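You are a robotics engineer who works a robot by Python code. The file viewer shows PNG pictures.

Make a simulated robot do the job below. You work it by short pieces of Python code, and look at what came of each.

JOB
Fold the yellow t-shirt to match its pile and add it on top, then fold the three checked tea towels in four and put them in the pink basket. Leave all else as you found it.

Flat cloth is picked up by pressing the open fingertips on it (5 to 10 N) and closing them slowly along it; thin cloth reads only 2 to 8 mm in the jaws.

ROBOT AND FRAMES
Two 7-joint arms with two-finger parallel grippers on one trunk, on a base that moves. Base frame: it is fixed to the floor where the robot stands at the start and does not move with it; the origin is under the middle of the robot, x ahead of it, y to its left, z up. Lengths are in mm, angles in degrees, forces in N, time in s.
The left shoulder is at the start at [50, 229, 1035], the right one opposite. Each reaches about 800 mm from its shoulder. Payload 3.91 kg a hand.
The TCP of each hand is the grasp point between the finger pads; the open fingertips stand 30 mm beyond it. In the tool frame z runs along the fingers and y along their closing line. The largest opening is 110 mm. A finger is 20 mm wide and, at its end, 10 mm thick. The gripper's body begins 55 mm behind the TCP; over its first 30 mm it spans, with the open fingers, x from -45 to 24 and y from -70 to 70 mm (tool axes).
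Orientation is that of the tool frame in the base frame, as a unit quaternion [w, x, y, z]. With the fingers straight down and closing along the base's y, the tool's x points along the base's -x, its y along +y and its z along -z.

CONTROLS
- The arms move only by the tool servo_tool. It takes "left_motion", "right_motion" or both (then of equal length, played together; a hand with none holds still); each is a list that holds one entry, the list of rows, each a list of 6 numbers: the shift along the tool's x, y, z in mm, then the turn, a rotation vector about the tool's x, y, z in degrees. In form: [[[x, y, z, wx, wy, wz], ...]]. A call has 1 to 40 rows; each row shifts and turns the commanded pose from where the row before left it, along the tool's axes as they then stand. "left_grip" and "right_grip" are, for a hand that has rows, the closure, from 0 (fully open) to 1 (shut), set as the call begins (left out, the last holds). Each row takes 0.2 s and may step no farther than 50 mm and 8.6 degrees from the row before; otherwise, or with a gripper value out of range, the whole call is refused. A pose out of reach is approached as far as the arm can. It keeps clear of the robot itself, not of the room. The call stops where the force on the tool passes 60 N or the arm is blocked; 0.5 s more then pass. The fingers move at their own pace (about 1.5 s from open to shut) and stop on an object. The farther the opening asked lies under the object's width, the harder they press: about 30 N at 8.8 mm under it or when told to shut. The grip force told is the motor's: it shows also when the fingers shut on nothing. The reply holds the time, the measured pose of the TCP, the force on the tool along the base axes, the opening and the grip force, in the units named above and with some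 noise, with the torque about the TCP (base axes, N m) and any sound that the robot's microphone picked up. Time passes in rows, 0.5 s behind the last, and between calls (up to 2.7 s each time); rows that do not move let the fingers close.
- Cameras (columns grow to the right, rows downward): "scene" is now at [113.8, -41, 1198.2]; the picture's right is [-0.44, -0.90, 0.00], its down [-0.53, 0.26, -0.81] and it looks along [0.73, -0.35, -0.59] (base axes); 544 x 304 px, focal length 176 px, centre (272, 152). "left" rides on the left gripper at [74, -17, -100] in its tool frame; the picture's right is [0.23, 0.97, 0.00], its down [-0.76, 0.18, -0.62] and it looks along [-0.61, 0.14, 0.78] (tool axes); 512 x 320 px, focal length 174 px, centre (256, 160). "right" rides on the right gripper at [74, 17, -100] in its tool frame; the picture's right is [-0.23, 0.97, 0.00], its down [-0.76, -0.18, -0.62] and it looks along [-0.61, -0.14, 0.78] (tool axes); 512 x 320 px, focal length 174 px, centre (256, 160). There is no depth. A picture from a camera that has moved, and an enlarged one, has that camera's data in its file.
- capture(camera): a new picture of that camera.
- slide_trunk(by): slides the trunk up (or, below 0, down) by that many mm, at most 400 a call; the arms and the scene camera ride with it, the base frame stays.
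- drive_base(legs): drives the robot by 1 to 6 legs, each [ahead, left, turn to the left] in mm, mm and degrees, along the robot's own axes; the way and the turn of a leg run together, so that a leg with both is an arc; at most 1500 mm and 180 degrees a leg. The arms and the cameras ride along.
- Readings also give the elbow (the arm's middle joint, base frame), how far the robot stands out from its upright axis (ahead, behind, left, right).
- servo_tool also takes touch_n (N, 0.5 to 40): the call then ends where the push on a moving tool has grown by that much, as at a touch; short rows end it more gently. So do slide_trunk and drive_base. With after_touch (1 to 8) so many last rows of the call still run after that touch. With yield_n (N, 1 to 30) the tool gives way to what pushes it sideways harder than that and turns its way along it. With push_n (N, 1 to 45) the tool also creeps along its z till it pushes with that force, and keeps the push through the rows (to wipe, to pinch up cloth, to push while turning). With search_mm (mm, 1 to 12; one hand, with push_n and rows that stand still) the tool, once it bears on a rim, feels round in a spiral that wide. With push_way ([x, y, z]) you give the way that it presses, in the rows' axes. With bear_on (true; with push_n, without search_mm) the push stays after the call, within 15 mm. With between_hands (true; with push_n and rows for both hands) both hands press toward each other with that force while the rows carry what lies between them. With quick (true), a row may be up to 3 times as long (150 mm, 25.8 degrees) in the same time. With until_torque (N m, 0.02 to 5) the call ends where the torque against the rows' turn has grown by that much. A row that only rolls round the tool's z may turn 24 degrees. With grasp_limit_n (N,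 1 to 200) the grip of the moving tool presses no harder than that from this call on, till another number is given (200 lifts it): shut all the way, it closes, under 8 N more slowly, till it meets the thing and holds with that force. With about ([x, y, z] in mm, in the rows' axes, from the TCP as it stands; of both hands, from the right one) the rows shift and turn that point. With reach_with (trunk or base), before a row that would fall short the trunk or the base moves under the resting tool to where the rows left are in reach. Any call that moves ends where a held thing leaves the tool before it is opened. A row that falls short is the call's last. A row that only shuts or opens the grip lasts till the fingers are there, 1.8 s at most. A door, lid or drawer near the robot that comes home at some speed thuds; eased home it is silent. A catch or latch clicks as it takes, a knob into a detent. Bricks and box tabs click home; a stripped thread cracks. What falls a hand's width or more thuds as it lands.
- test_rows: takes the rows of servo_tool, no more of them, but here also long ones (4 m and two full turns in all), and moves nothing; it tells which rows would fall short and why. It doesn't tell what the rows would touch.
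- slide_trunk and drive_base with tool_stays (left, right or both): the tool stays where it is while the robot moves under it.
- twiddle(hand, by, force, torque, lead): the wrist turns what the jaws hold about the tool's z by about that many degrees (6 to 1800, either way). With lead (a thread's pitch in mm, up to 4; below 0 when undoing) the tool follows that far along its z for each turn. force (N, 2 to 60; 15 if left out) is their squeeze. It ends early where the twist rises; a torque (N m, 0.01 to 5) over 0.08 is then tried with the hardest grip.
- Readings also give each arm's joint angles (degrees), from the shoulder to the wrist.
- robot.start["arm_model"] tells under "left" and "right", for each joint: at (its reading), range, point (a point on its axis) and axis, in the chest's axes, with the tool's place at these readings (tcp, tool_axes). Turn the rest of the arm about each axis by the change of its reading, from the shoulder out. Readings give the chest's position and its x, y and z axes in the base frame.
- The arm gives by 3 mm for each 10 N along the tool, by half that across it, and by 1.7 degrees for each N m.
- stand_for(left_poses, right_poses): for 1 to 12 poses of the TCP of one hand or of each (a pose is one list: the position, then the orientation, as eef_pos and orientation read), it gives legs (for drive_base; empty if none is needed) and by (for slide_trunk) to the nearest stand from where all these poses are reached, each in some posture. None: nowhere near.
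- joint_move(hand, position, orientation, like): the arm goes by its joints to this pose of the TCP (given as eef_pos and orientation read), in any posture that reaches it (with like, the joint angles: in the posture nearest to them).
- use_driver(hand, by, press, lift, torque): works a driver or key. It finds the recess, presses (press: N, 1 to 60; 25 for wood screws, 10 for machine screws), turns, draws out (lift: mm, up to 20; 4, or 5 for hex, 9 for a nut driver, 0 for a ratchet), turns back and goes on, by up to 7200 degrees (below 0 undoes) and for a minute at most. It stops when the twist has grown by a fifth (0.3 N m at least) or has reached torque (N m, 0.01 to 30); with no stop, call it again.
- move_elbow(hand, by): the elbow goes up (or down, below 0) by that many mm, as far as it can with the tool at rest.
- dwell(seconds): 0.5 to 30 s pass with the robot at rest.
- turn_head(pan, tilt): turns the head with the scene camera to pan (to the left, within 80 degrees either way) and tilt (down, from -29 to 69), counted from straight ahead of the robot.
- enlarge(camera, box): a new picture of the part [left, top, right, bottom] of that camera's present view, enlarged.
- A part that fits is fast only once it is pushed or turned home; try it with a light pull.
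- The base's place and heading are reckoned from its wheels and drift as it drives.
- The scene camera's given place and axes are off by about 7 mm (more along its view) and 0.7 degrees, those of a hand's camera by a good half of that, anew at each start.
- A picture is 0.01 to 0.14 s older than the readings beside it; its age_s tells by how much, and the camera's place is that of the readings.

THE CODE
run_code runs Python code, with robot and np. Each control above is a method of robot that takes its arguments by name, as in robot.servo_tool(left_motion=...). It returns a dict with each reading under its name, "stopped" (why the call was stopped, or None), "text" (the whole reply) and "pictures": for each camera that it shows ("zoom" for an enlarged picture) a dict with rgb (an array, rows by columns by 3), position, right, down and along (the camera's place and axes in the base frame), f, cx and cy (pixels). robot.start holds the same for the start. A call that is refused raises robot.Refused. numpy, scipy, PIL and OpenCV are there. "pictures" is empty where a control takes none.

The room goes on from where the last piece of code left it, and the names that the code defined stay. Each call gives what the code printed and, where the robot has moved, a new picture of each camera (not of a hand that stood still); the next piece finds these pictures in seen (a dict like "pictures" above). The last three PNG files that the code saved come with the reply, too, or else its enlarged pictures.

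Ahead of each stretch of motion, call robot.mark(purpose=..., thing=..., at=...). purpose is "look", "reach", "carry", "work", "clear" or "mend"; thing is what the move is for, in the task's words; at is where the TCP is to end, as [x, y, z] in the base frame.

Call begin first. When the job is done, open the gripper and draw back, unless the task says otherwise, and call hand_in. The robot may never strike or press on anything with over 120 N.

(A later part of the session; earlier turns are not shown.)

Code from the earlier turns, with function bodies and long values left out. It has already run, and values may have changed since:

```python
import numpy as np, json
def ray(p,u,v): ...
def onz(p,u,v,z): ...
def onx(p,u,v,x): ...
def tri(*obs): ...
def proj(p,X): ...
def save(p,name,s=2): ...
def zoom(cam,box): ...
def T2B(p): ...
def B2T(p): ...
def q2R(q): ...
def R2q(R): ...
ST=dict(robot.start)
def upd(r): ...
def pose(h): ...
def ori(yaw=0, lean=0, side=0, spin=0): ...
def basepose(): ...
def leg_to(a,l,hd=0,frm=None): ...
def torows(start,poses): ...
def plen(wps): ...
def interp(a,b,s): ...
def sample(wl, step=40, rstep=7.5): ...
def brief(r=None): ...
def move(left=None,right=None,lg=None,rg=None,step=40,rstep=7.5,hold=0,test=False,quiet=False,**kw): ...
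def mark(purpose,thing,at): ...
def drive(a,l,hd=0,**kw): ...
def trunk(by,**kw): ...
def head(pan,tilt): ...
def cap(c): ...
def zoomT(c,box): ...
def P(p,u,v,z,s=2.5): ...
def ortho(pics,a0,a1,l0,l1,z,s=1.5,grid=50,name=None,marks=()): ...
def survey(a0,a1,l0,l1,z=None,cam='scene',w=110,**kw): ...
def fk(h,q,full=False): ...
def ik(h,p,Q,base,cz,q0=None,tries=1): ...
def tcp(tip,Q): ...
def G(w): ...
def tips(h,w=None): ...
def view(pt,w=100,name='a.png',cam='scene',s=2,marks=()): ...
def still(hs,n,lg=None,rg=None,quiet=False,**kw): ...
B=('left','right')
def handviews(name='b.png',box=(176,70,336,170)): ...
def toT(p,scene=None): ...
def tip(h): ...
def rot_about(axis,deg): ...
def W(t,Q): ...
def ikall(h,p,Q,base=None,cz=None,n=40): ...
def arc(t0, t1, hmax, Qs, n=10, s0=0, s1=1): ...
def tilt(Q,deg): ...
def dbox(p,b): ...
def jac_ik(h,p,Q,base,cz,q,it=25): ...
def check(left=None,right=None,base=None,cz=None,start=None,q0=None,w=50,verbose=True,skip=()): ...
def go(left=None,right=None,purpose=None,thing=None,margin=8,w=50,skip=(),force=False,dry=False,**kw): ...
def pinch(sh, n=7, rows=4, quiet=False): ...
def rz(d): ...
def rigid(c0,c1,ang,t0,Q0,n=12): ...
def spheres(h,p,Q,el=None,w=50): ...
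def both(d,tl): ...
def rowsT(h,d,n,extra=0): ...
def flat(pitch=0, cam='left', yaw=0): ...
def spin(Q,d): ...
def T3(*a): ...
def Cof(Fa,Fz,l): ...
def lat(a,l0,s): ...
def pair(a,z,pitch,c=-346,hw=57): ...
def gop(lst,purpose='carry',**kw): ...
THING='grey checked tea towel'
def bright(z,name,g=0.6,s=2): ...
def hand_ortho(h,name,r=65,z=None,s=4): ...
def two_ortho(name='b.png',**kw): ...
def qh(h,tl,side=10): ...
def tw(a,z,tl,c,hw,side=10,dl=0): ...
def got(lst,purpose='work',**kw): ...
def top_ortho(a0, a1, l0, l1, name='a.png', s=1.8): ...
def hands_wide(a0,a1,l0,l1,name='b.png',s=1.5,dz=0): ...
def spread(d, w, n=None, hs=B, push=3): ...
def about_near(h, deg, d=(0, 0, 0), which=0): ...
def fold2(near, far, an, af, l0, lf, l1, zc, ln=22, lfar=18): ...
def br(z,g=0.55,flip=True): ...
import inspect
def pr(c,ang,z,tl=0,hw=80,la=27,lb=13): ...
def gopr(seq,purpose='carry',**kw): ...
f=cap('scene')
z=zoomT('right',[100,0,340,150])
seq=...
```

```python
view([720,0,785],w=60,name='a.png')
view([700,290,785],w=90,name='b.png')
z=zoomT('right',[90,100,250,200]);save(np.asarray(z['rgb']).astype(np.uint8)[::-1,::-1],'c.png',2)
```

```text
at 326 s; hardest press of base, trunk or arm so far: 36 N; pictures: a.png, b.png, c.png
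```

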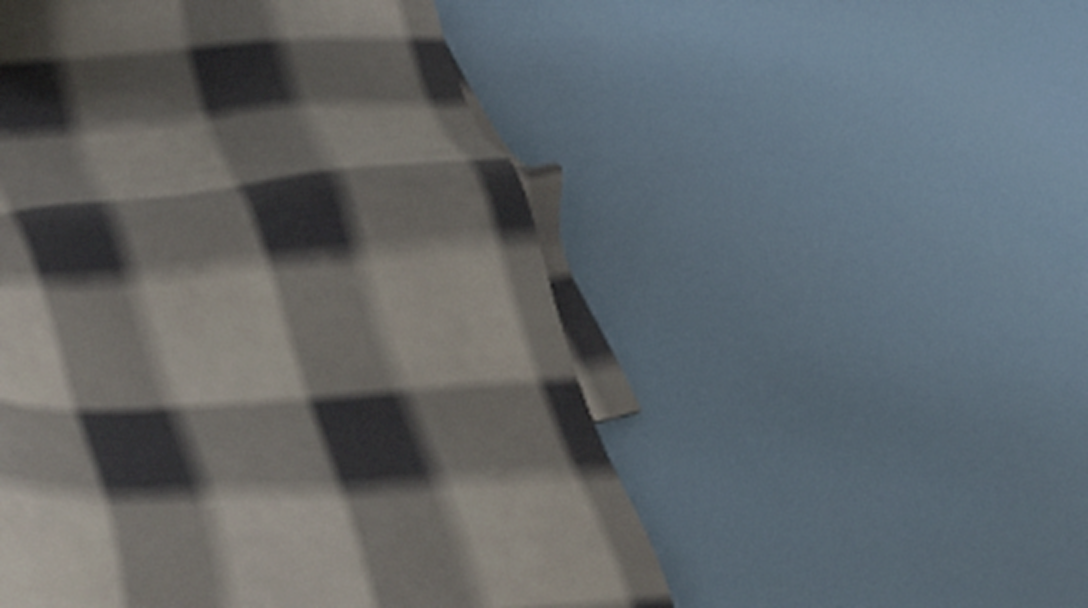

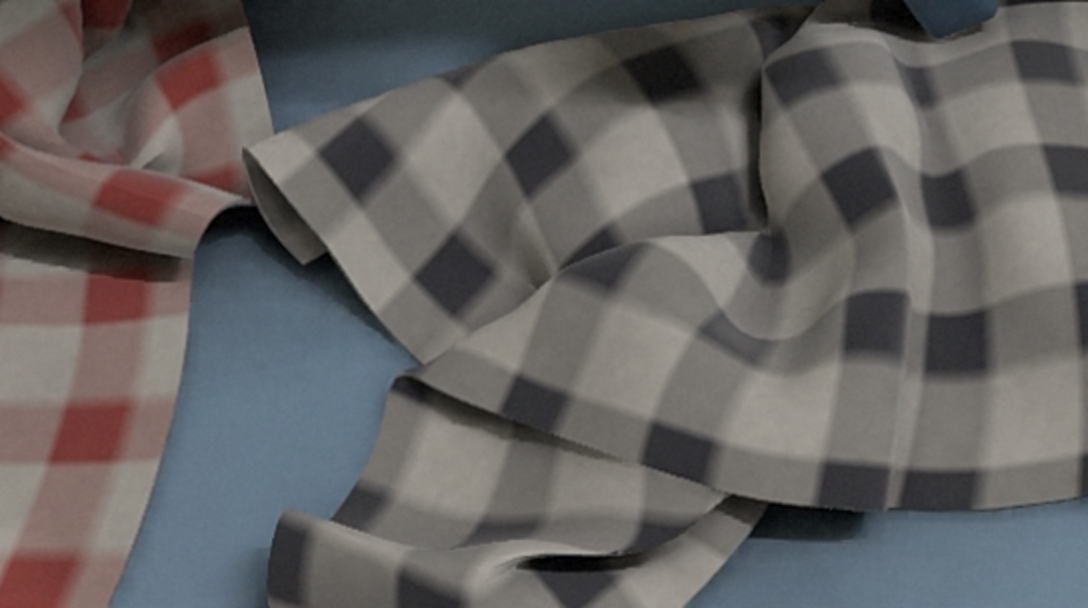

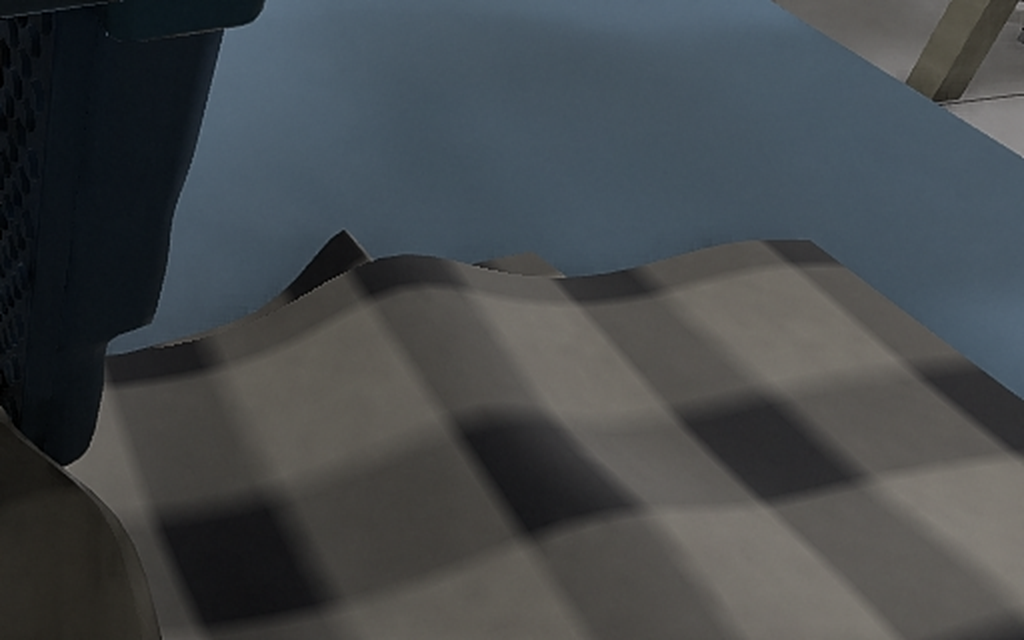

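```python
pl,Ql=pose('left');pr_,Qr=pose('right');tl,tr=tip('left'),tip('right')
mark('mend',THING,[673,23,800])
still(B,3,lg=G(40),rg=G(40),quiet=True)
Q0=ori(0,10)
Lw=[W(tl+[0,0,45],Ql),W([745,150,860],ori(-55,18)),W([690,60,840],ori(-10,10)),W([674,23,806],Q0)]
Rw=[W(tr+[0,0,45],Qr),W([790,-70,850],ori(-55,10)),W([745,-150,850],ori(-10,10)),W([725,-175,845],ori(0,10))]
r=go(Lw,Rw,'mend',w=20)
hand_ortho('left','a.png')
top_ortho(560,900,-80,300,name='b.png')
```

```text
check n=16 [(19, ('arms', '', ''), 0), (25, ('r', 'wrist', 'shelf'), 1), (28, ('r', 'wrist', 'basket'), 1)] ik {'l': (0, [81, -16, -92, 74, 71, -88, 91]), 'r': (0, [110, 73, -117, 109, 87, -72, 35])}
t 330.6
 l [668.9  22.6 835.1] z->[ 0.18  0.01 -0.98] F[-1.   0.4 -0.1] w40.3 g0 j[ 81 -17 -92  73  71 -88  90]
 r [ 719.7 -174.4  874.5] z->[ 0.17  0.01 -0.98] F[-0.2  0.4  0.2] w40.6 g0 j[ 108   74 -115  108   87  -72   34]
 base [279.6 202.1  -0.5] chest z 1083
 left joints allow a turn about the tool's z of: [260.0, -90.0] | right joints allow a turn about the tool's z of: [130.0, -200.0] | hardest press of base, trunk or arm so far: 36 N | stops so far: 1
at 331 s; hardest press of base, trunk or arm so far: 36 N; pictures: scene, right, left, a.png, b.png
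```

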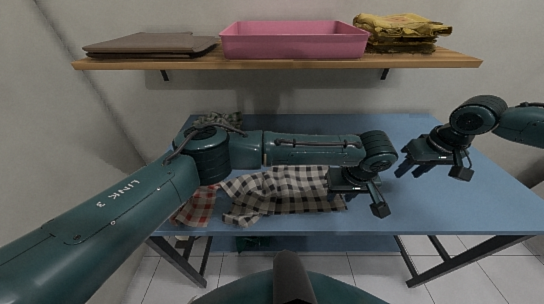

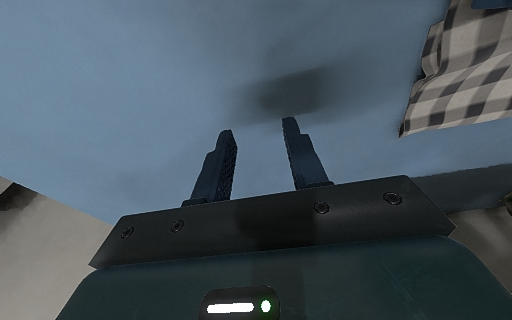

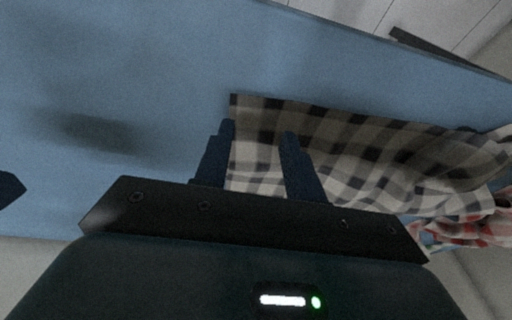

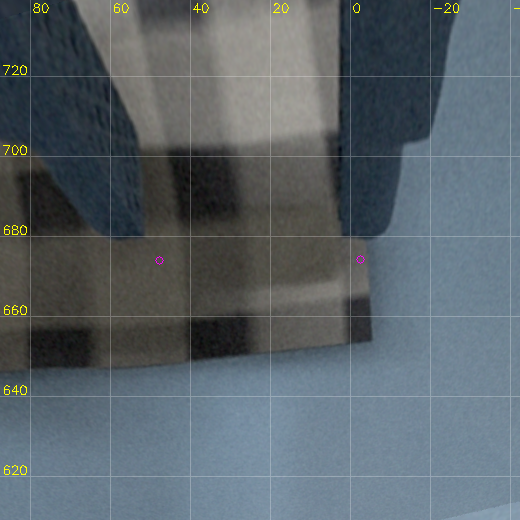

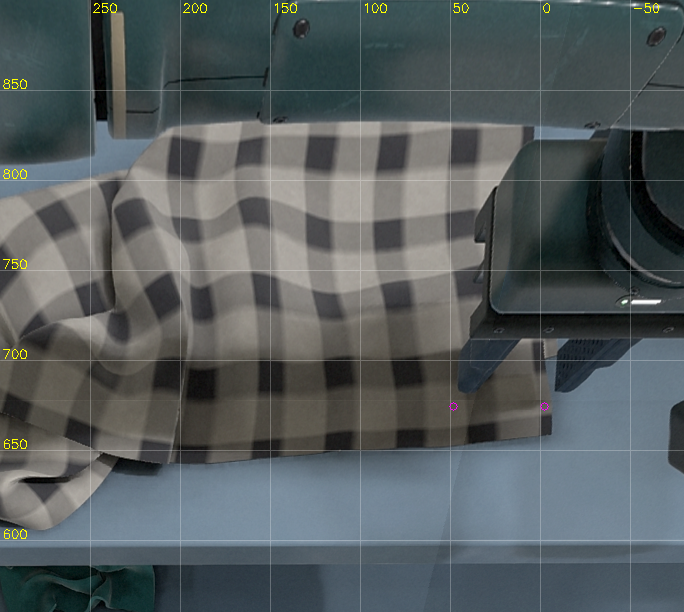

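```python
go([W([669,23,792],Q0)],None,'reach',w=20,step=10,quiet=True)
r=pinch({'left':[0,18,0]},n=7)
Lw=[W([676,55,815],Q0),W([715,125,850],ori(-20,12)),W([745,190,850],ori(-45,15))]
Rw=[W([725,-165,845],ori(0,10)),W([722,-90,840],ori(0,10)),W([715,5,822],ori(0,10))]
r=go(Lw,Rw,'mend',w=20,step=30)
hand_ortho('right','a.png')
top_ortho(560,900,-80,300,name='b.png')
```

```text
check n=1 [] ik {'l': (0, [79, -16, -93, 74, 70, -87, 92])}
t 334.1
 l [665.4  39.5 815. ] z->[ 0.18 -0.   -0.98] F[-1.  -0.8  8.4] w2.5 g10 j[ 78 -13 -93  77  69 -87  92]
 r [ 719.6 -174.6  874.6] z->[ 0.17  0.   -0.98] F[-0.3  0.1  0. ] w40.6 g0 j[ 108   74 -115  108   87  -72   34]
 base [279.6 202.1  -0.5] chest z 1083
 left joints allow a turn about the tool's z of: [260.0, -100.0] | hardest press of base, trunk or arm so far: 36 N | stops so far: 1
 check n=9 [] ik {'l': (0, [85, 21, -87, 100, 77, -79, 35]), 'r': (0, [103, 49, -114, 117, 81, -70, 69])}
t 336.2
 l [740.1 196.7 875.5] z->[ 0.18 -0.18 -0.97] F[-0.6 -0.3  0.8] w2.3 g10 j[ 84  21 -88  99  77 -79  33]
 r [709.7   4.5 850.6] z->[ 0.17 -0.01 -0.99] F[-0.1 -0.  -0.1] w40.6 g0 j[ 104   48 -115  116   82  -69   69]
 base [279.6 202.1  -0.5] chest z 1083
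 left joints allow a turn about the tool's z of: [200.0, -140.0] | right joints allow a turn about the tool's z of: [100.0, -240.0] | hardest press of base, trunk or arm so far: 36 N | stops so far: 1
at 336 s; hardest press of base, trunk or arm so far: 36 N; pictures: scene, right, left, a.png, b.png
```

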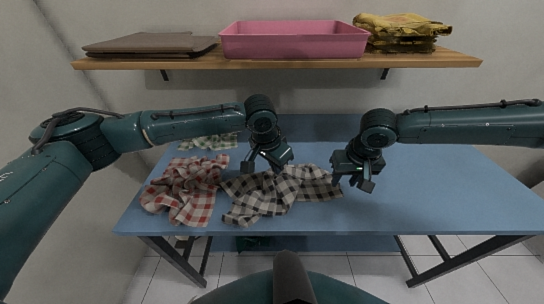

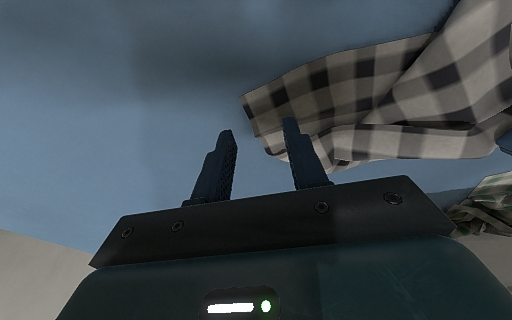

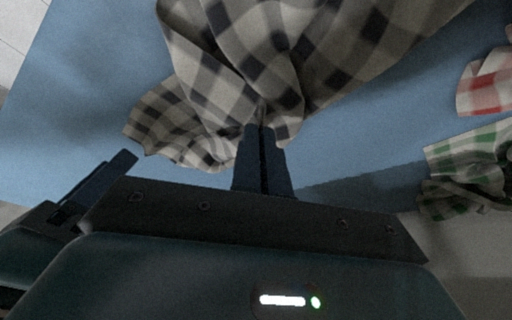

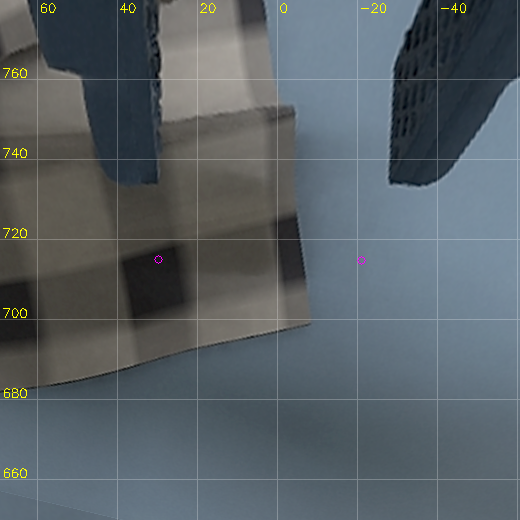

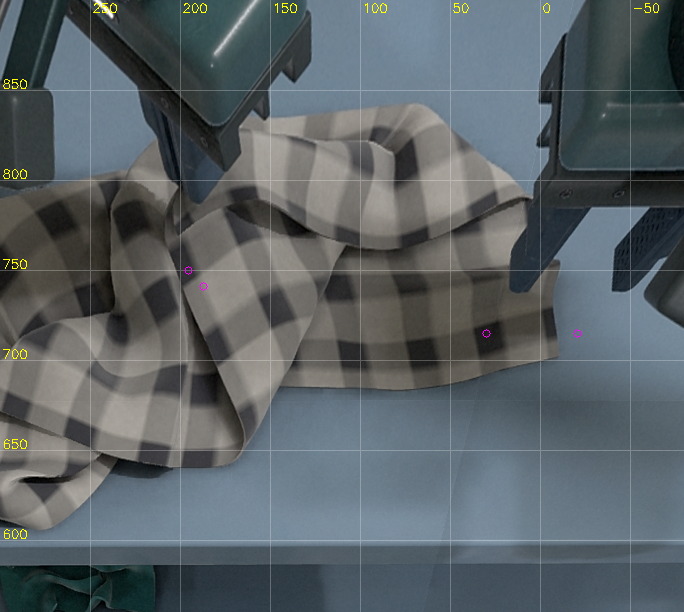

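```python
Q1=ori(9,10)
go(None,[W([710,21,800],Q1),W([709.5,22,785],Q1)],'reach',w=20,step=15,quiet=True)
r=pinch({'right':[-3,18,0]},n=7)
handviews()
```

```text
check n=2 [] ik {'r': (0, [99, 46, -117, 116, 77, -64, 64])}
t 340.4
 l [739.7 196.5 875.9] z->[ 0.18 -0.18 -0.97] F[-0.7 -0.3  0.5] w2.3 g10 j[ 84  21 -88  99  77 -79  34]
 r [704.3  39.3 809.5] z->[ 0.18  0.03 -0.98] F[ 0.1 -2.7  8.1] w2.9 g7 j[  97   43 -116  115   76  -65   67]
 base [279.6 202.1  -0.5] chest z 1083
 right joints allow a turn about the tool's z of: [110.0, -240.0] | hardest press of base, trunk or arm so far: 36 N | stops so far: 1
at 340 s; hardest press of base, trunk or arm so far: 36 N; pictures: scene, right, b.png
```

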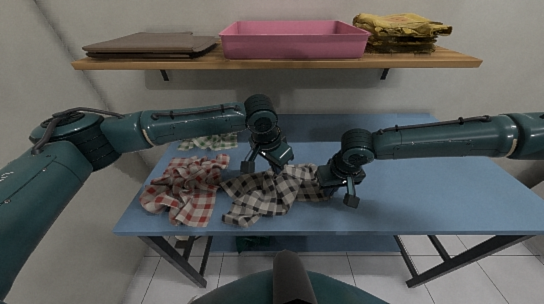

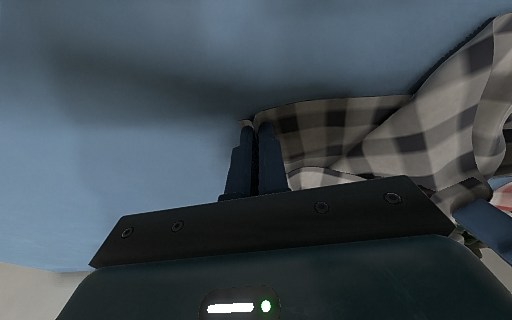

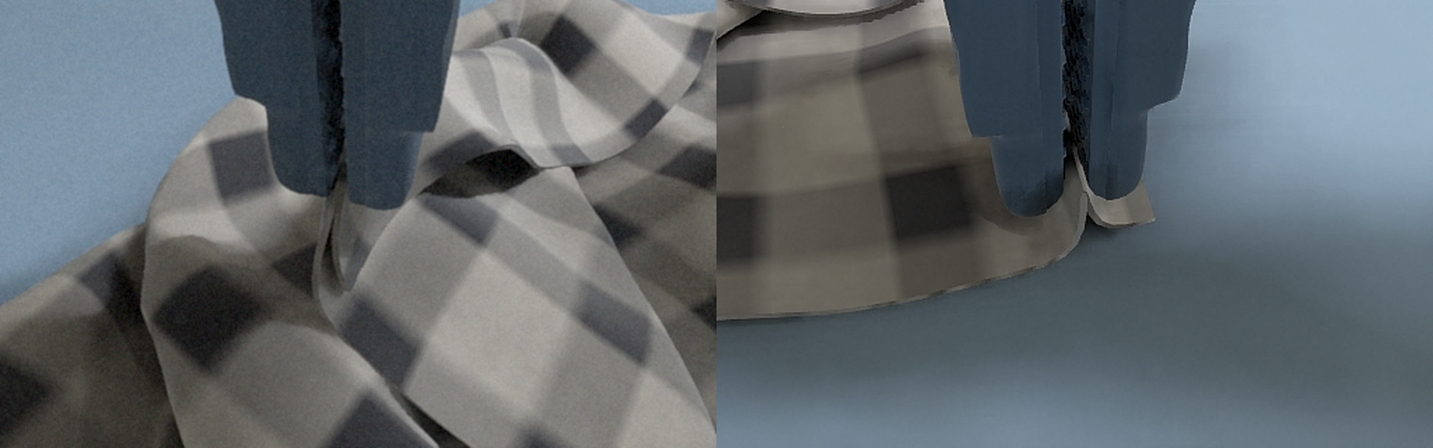

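```python
print([k for k in ST if 'out' in k or 'ahead' in k],[ST[k] for k in ST if 'out' in k])
e=tw(660,1000,-10,150,135)
e2=tw(600,1150,-15,150,143)
Lw=[W([735,205,870],ori(-52,14)),W([700,255,940],ori(-75,11)),e[0],e2[0]]
Rw=[W([707,36,815],ori(15,10)),W([690,22,915],ori(60,10)),e[1],e2[1]]
r=go(Lw,Rw,'mend',w=4,step=35)
view([640,150,1000],w=260)
```

```text
['stands out', "left joints allow a turn about the tool's z of", "right joints allow a turn about the tool's z of", 'right hand out of reach, approached as far as the arm can', 'left hand out of reach, approached as far as the arm can'] [[510.0, 300.0, 370.0, 500.0], [200.0, -140.0], [110.0, -240.0], 'row 1', 'row 2 (row 2: joint 4 at its end (1 is at the shoulder); short by 6.0 mm and 0.0 degrees)']
 check n=19 [] ik {'l': (0, [118, 35, -61, 114, 118, -107, -1]), 'r': (0, [138, 58, -86, 118, 126, -100, -23])}
t 344.2
 l [ 592.7  299.7 1180.9] z->[ 0.25 -0.18 -0.95] F[-0.3 -0.4  0.5] w2.3 g10 j[ 123   37  -67  114  120 -103   -4]
 r [ 592.1    1.6 1172.2] z->[ 0.25  0.18 -0.95] F[-0.2  0.4 -0.3] w2.7 g7 j[ 137   58  -85  118  126 -100  -23]
 base [279.7 202.1  -0.5] chest z 1083
 left joints allow a turn about the tool's z of: [170.0, -200.0] | right joints allow a turn about the tool's z of: [200.0, -160.0] | hardest press of base, trunk or arm so far: 36 N | stops so far: 1
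at 344 s; hardest press of base, trunk or arm so far: 36 N; pictures: scene, right, left, a.png
```

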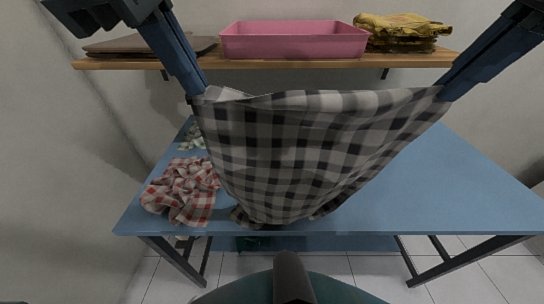

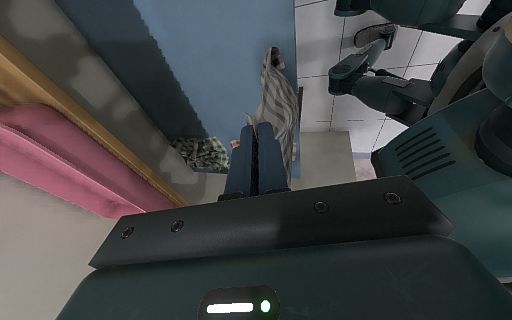

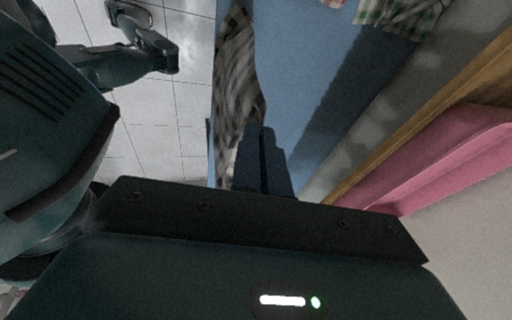

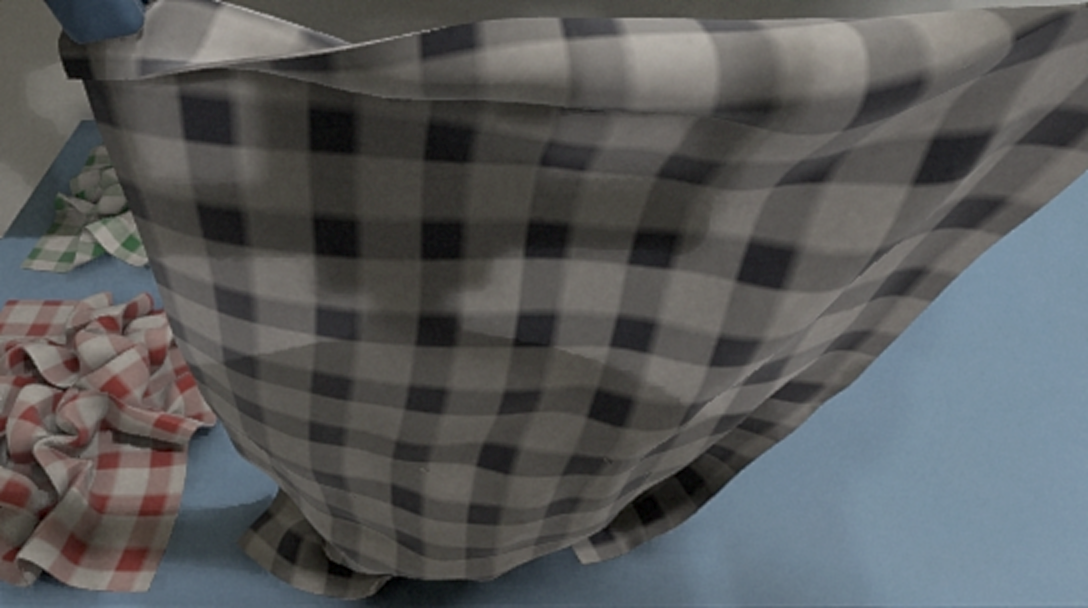

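```python
r=got([(590,1215,-25,150,148),(565,1235,-28,150,149)],'mend',step=25)
view([600,150,1000],w=300)
```

```text
check n=5 [] ik {'l': (0, [136, 35, -62, 110, 121, -109, -2]), 'r': (0, [149, 56, -78, 114, 127, -106, -22])}
t 346.8
 l [ 551.7  304.6 1263.3] z->[ 0.46 -0.18 -0.87] F[-0.6 -1.4  0.5] w2.3 g10 j[ 141   37  -68  110  123 -105   -6]
 r [ 551.1   -4.2 1257.7] z->[ 0.47  0.17 -0.87] F[-0.4  1.5 -0.3] w2.7 g7 j[ 148   56  -78  114  127 -106  -22]
 base [279.7 202.1  -0.5] chest z 1083
 left joints allow a turn about the tool's z of: [170.0, -80.0] | right joints allow a turn about the tool's z of: [200.0, -150.0] | hardest press of base, trunk or arm so far: 36 N | stops so far: 1
at 347 s; hardest press of base, trunk or arm so far: 36 N; pictures: scene, right, left, a.png
```

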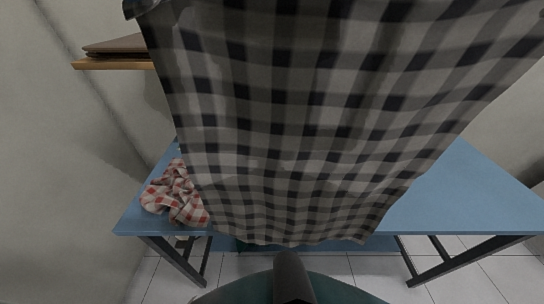

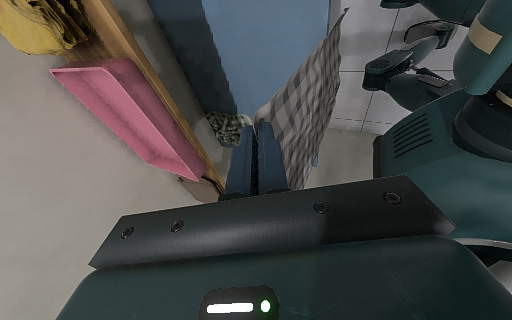

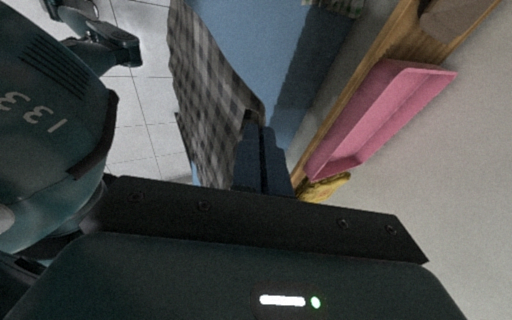

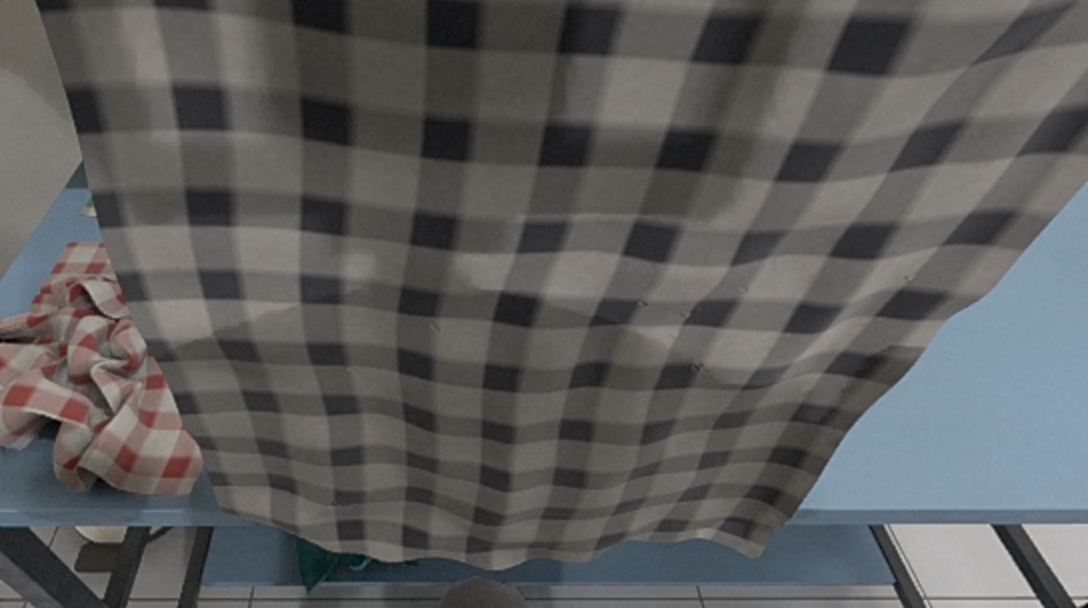

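```python
f=cap('scene')
for uv in[(210,229),(290,247),(365,243)]:print(onz(f,*uv,825).round())
r=got([(550,1200,-25,150,148.5),(556,1135,-20,150,148.5),(640,1105,-20,150,148.5),(740,1085,-22,150,148.5),(775,1085,-22,150,148.5)],'work',step=28)
top_ortho(540,860,-60,380,s=2)
hands_wide(540,860,-40,340,s=1.3)
```

```text
[583. 355. 825.]
[543. 169. 825.]
[552.   2. 825.]
 check n=14 [] ik {'l': (0, [116, 36, -85, 99, 98, -88, -26]), 'r': (0, [122, 50, -94, 101, 103, -84, -40])}
t 352.3
 l [ 763.9  304.3 1115.5] z->[ 0.37 -0.17 -0.91] F[-0.5 -1.3  0.6] w2.3 g10 j[116  36 -86  98  99 -88 -26]
 r [ 763.8   -3.6 1109.2] z->[ 0.36  0.17 -0.92] F[-0.6  1.3 -0.1] w2.7 g7 j[122  50 -94 101 103 -85 -40]
 base [279.6 202.1  -0.5] chest z 1083
 left joints allow a turn about the tool's z of: [140.0, -200.0] | right joints allow a turn about the tool's z of: [210.0, -130.0] | hardest press of base, trunk or arm so far: 36 N | stops so far: 1
at 354 s; hardest press of base, trunk or arm so far: 36 N; pictures: scene, right, left, a.png, b.png
```

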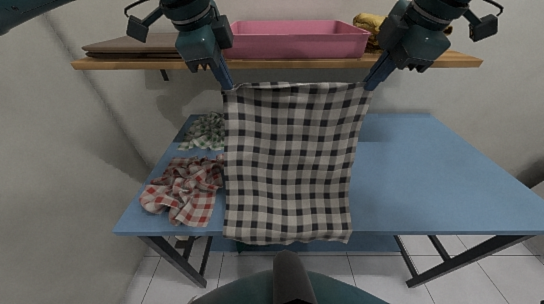

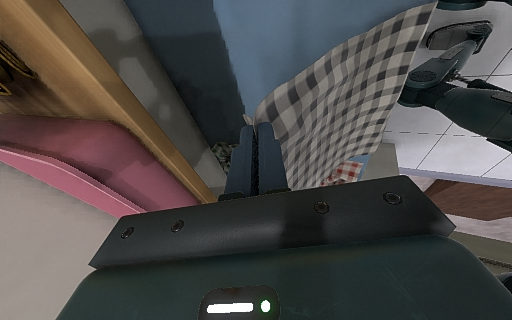

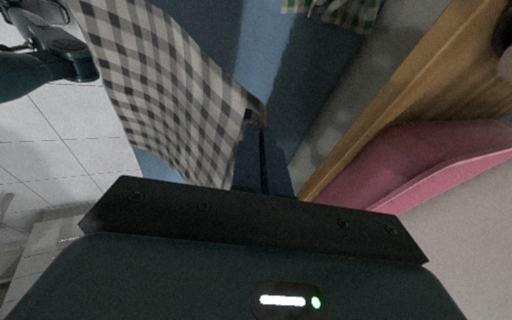

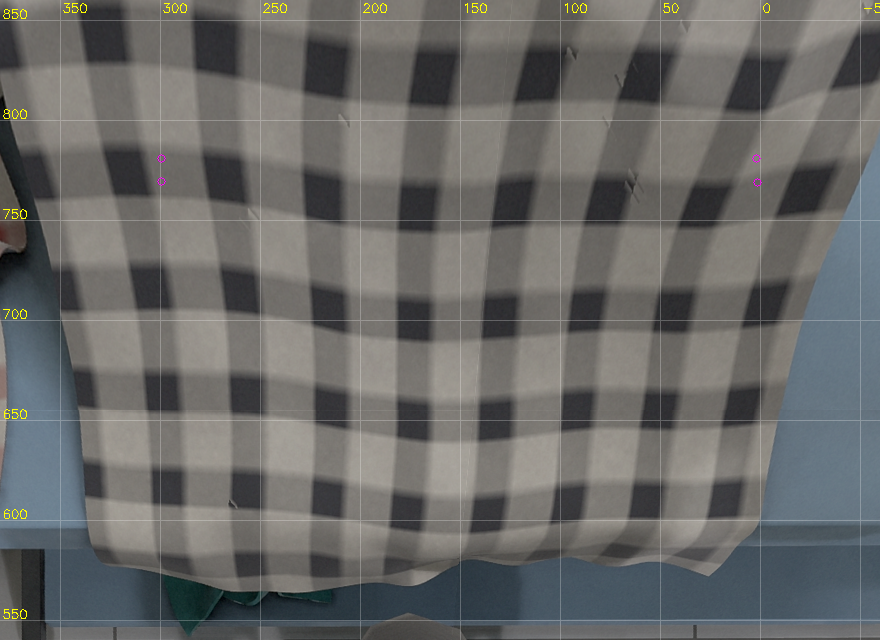

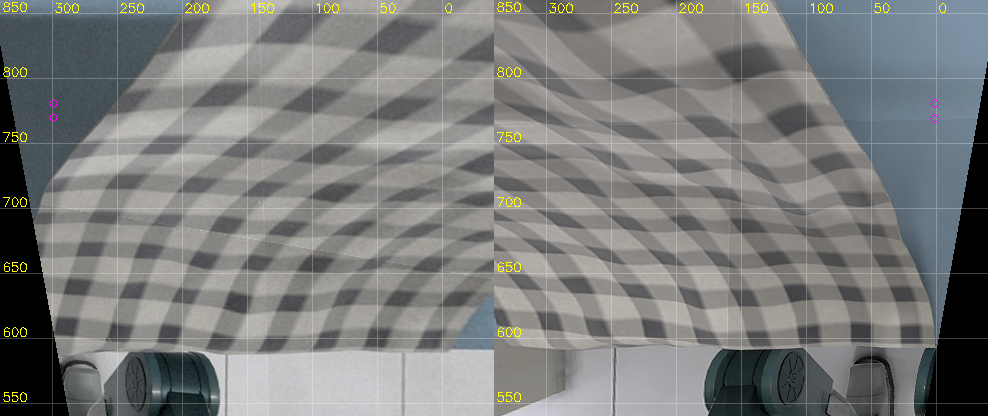

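```python
r=got([(797,1132,-26,155,148.5)],'work',step=15)
top_ortho(540,860,-60,380,s=2)
```

```text
check n=3 [] ik {'l': (0, [119, 34, -84, 92, 98, -89, -31]), 'r': (0, [125, 46, -93, 94, 103, -86, -43])}
t 355.3
 l [ 784.2  309.  1162.2] z->[ 0.43 -0.17 -0.89] F[-0.6 -0.9  0.3] w2.3 g10 j[119  33 -83  91  98 -90 -32]
 r [ 784.1    1.4 1155.8] z->[ 0.43  0.18 -0.88] F[-0.1  0.9 -0.6] w2.7 g7 j[125  46 -93  94 103 -85 -42]
 base [279.6 202.1  -0.5] chest z 1083
 left joints allow a turn about the tool's z of: [140.0, -200.0] | right joints allow a turn about the tool's z of: [220.0, -130.0] | hardest press of base, trunk or arm so far: 36 N | stops so far: 1
at 355 s; hardest press of base, trunk or arm so far: 36 N; pictures: scene, right, left, a.png
```

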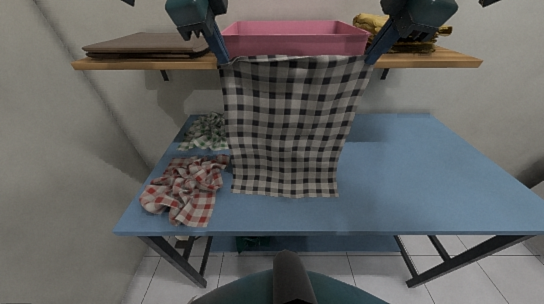

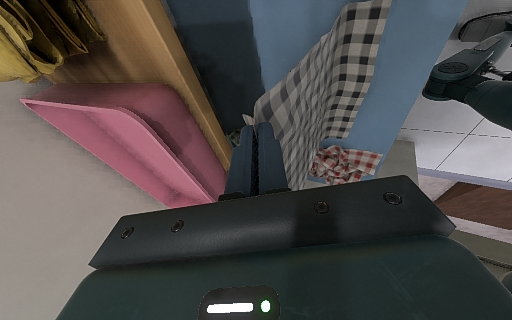

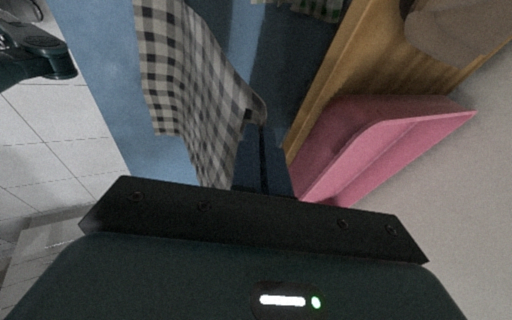

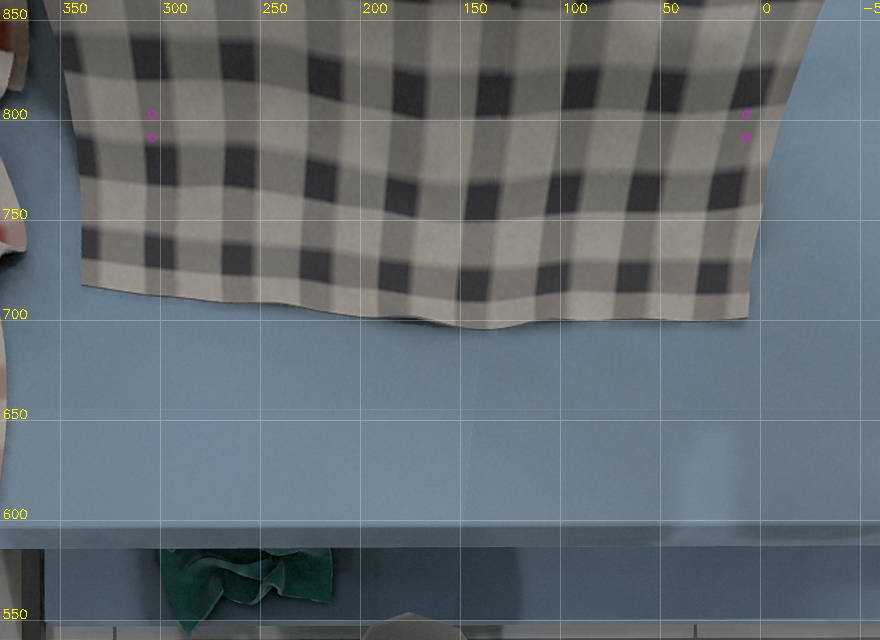

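```python
r=got([(775,1190,-26,155,148.5),(720,1206,-26,155,148.5),(612,1206,-26,155,148.5),(604,1200,-26,155,148.5),(622,1184,-26,155,148.5),(692,1126,-26,155,148.5),(745,1068,-26,155,148.5)],'work',step=22)
top_ortho(540,860,-60,380,s=2)
```

```text
check n=18 [] ik {'l': (0, [116, 41, -85, 111, 95, -85, -19]), 'r': (0, [123, 56, -95, 114, 99, -80, -33])}
t 361.9
 l [ 732.3  308.6 1096.3] z->[ 0.43 -0.17 -0.89] F[-0.6 -1.   0.6] w2.3 g9 j[115  40 -85 111  94 -85 -20]
 r [ 731.9    0.7 1090.9] z->[ 0.43  0.17 -0.89] F[-0.6  1.3 -0.3] w2.9 g8 j[122  56 -94 114  99 -81 -33]
 base [279.6 202.1  -0.5] chest z 1084
 left joints allow a turn about the tool's z of: [150.0, -190.0] | right joints allow a turn about the tool's z of: [210.0, -140.0] | hardest press of base, trunk or arm so far: 36 N | stops so far: 1
at 362 s; hardest press of base, trunk or arm so far: 36 N; pictures: scene, right, left, a.png
```

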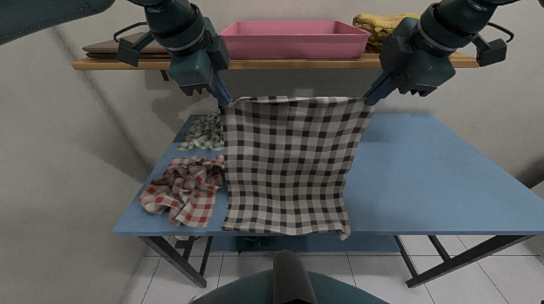

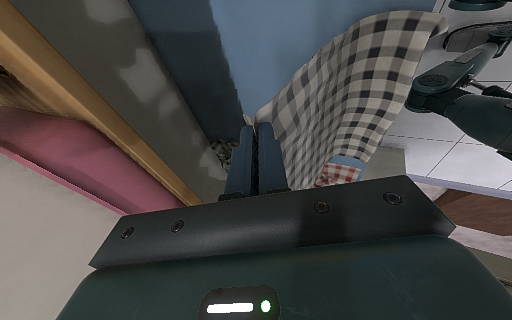

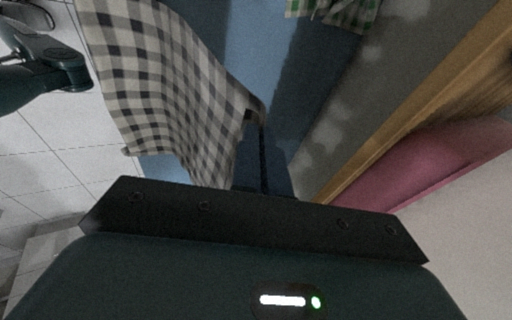

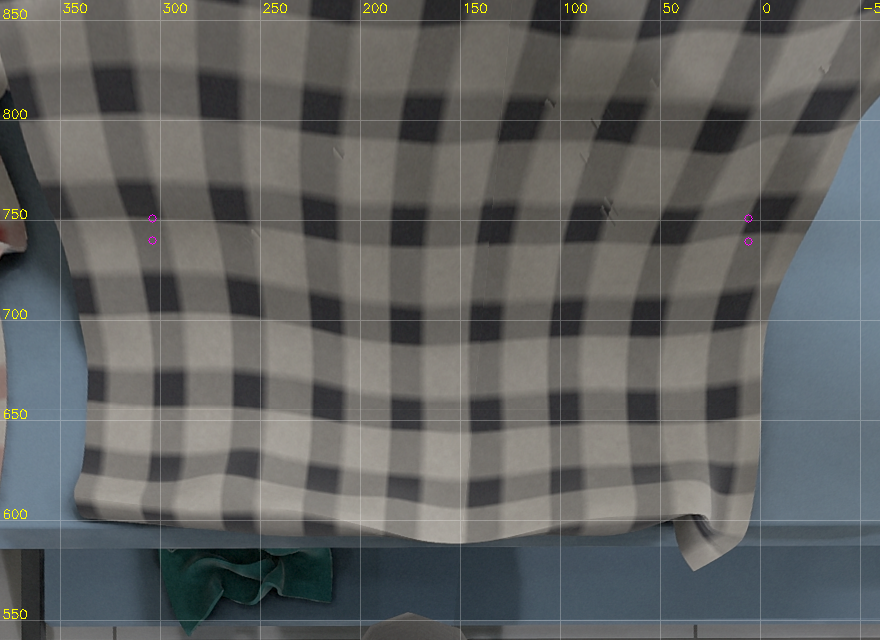

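```python
r=got([(826,1040,-30,157,148.5)],'work',step=20)
top_ortho(540,860,-60,380,s=2)
```

```text
check n=4 [(32, ('l', 'body', 'basket'), 3), (32, ('r', 'body', 'basket'), 3)] ik {'l': (0, [110, 38, -88, 100, 85, -78, -27]), 'r': (0, [115, 50, -97, 102, 91, -72, -39])}
t 364.8
 l [ 810.2  311.4 1069. ] z->[ 0.49 -0.18 -0.85] F[-0.6 -1.3  0.5] w2.3 g10 j[110  37 -88 100  86 -78 -28]
 r [ 810.5    3.4 1063.1] z->[ 0.49  0.17 -0.85] F[-0.4  1.  -0.3] w2.9 g8 j[116  50 -98 102  91 -72 -39]
 base [279.6 202.1  -0.5] chest z 1084
 left joints allow a turn about the tool's z of: [140.0, -200.0] | right joints allow a turn about the tool's z of: [210.0, -130.0] | hardest press of base, trunk or arm so far: 36 N | stops so far: 1
at 365 s; hardest press of base, trunk or arm so far: 36 N; pictures: scene, right, left, a.png
```

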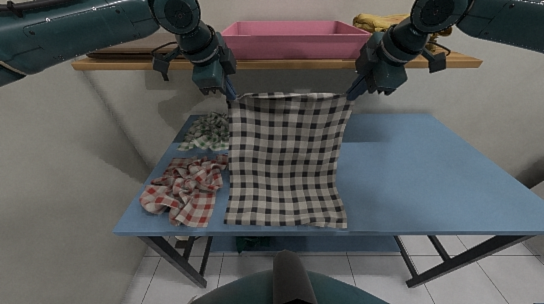

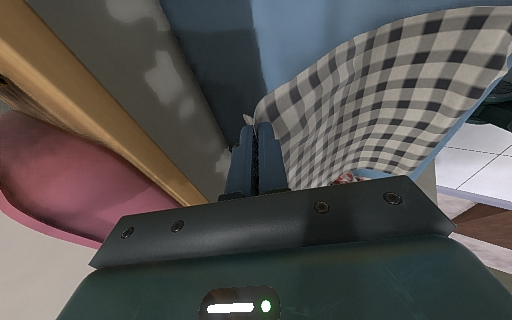

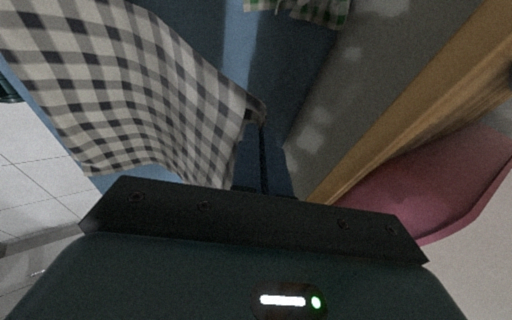

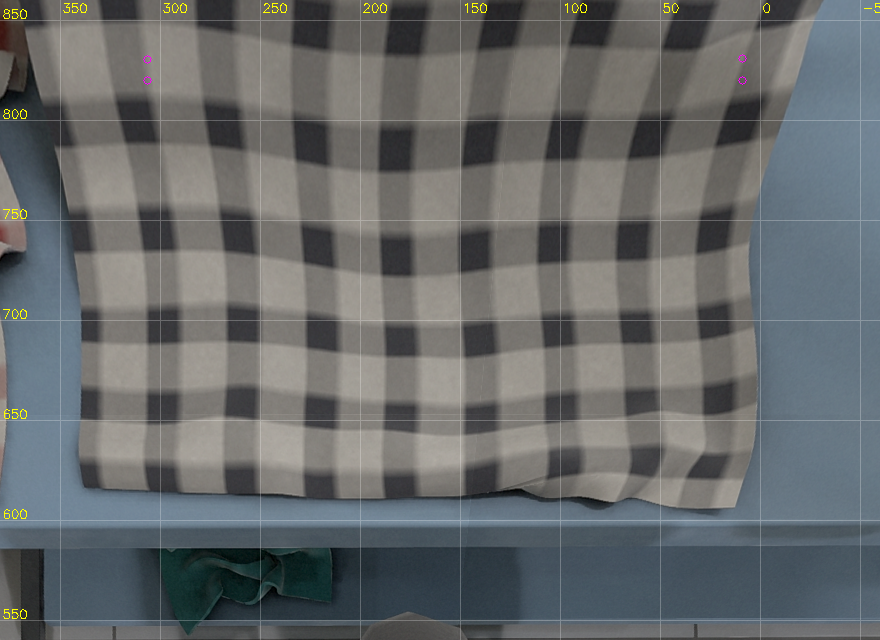

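```python
view([615,260,785],w=80,name='a.png')
view([615,70,785],w=80,name='b.png')
z=zoomT('right',[400,0,512,130]);save(np.asarray(z['rgb']).astype(np.uint8),'c.png',2)
```

```text
at 365 s; hardest press of base, trunk or arm so far: 36 N; pictures: a.png, b.png, c.png
```

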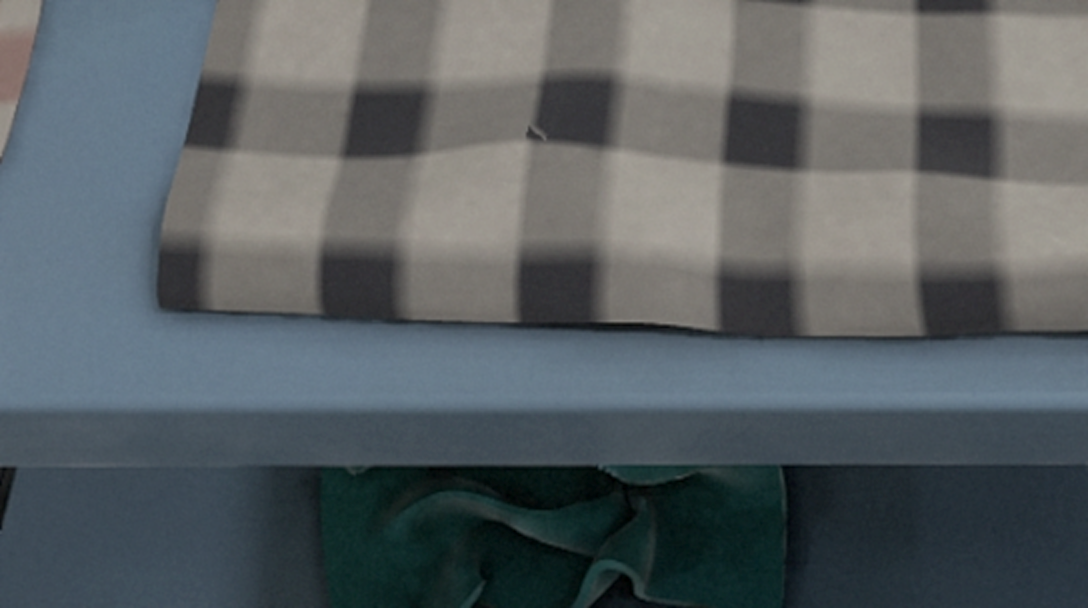

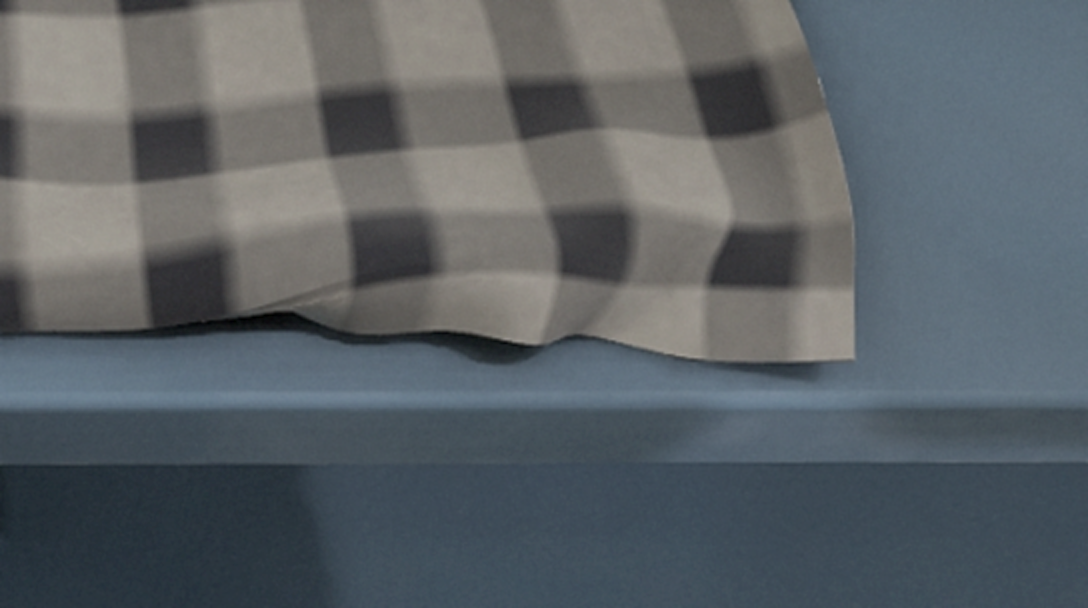

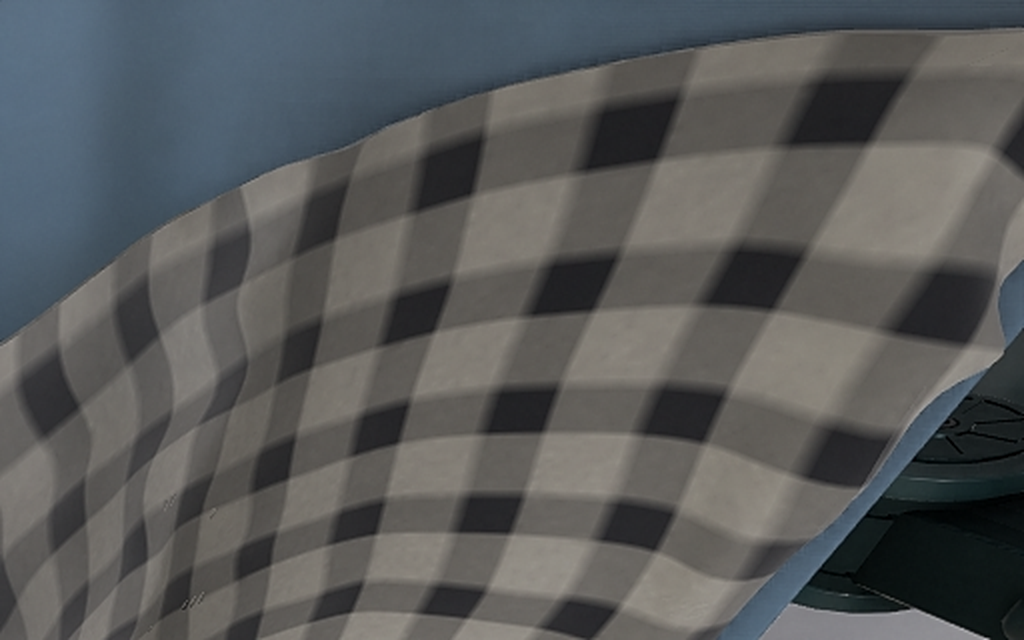

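```python
r=got([(842,985,-32,157,148.5),(838,965,-30,156,148.5),(760,888,-20,154,148.5),(700,832,-10,152,148.5)],'work',step=20)
hands_wide(560,880,-50,370,s=1.6)
top_ortho(540,880,-60,380,s=2)
```

```text
check n=11 [(22, ('l', 'body', 'basket'), 1), (22, ('r', 'body', 'basket'), 1), (31, ('l', 'body', 'shelf'), 2), (31, ('r', 'body', 'shelf'), 2)] ik {'l': (0, [92, 43, -99, 119, 80, -70, -12]), 'r': (0, [100, 58, -110, 121, 84, -64, -28])}
t 368.7
 l [694.4 305.5 864.2] z->[ 0.17 -0.17 -0.97] F[-0.2 -0.5  0.7] w2.3 g9 j[ 92  42 -99 118  80 -70 -13]
 r [694.9  -1.2 857.7] z->[ 0.17  0.18 -0.97] F[-0.3  0.6 -0.2] w2.7 g7 j[ 100   58 -110  120   85  -64  -28]
 base [279.6 202.1  -0.5] chest z 1083
 left joints allow a turn about the tool's z of: [160.0, -190.0] | right joints allow a turn about the tool's z of: [200.0, -140.0] | hardest press of base, trunk or arm so far: 36 N | stops so far: 1
at 369 s; hardest press of base, trunk or arm so far: 36 N; pictures: scene, right, left, b.png, a.png
```

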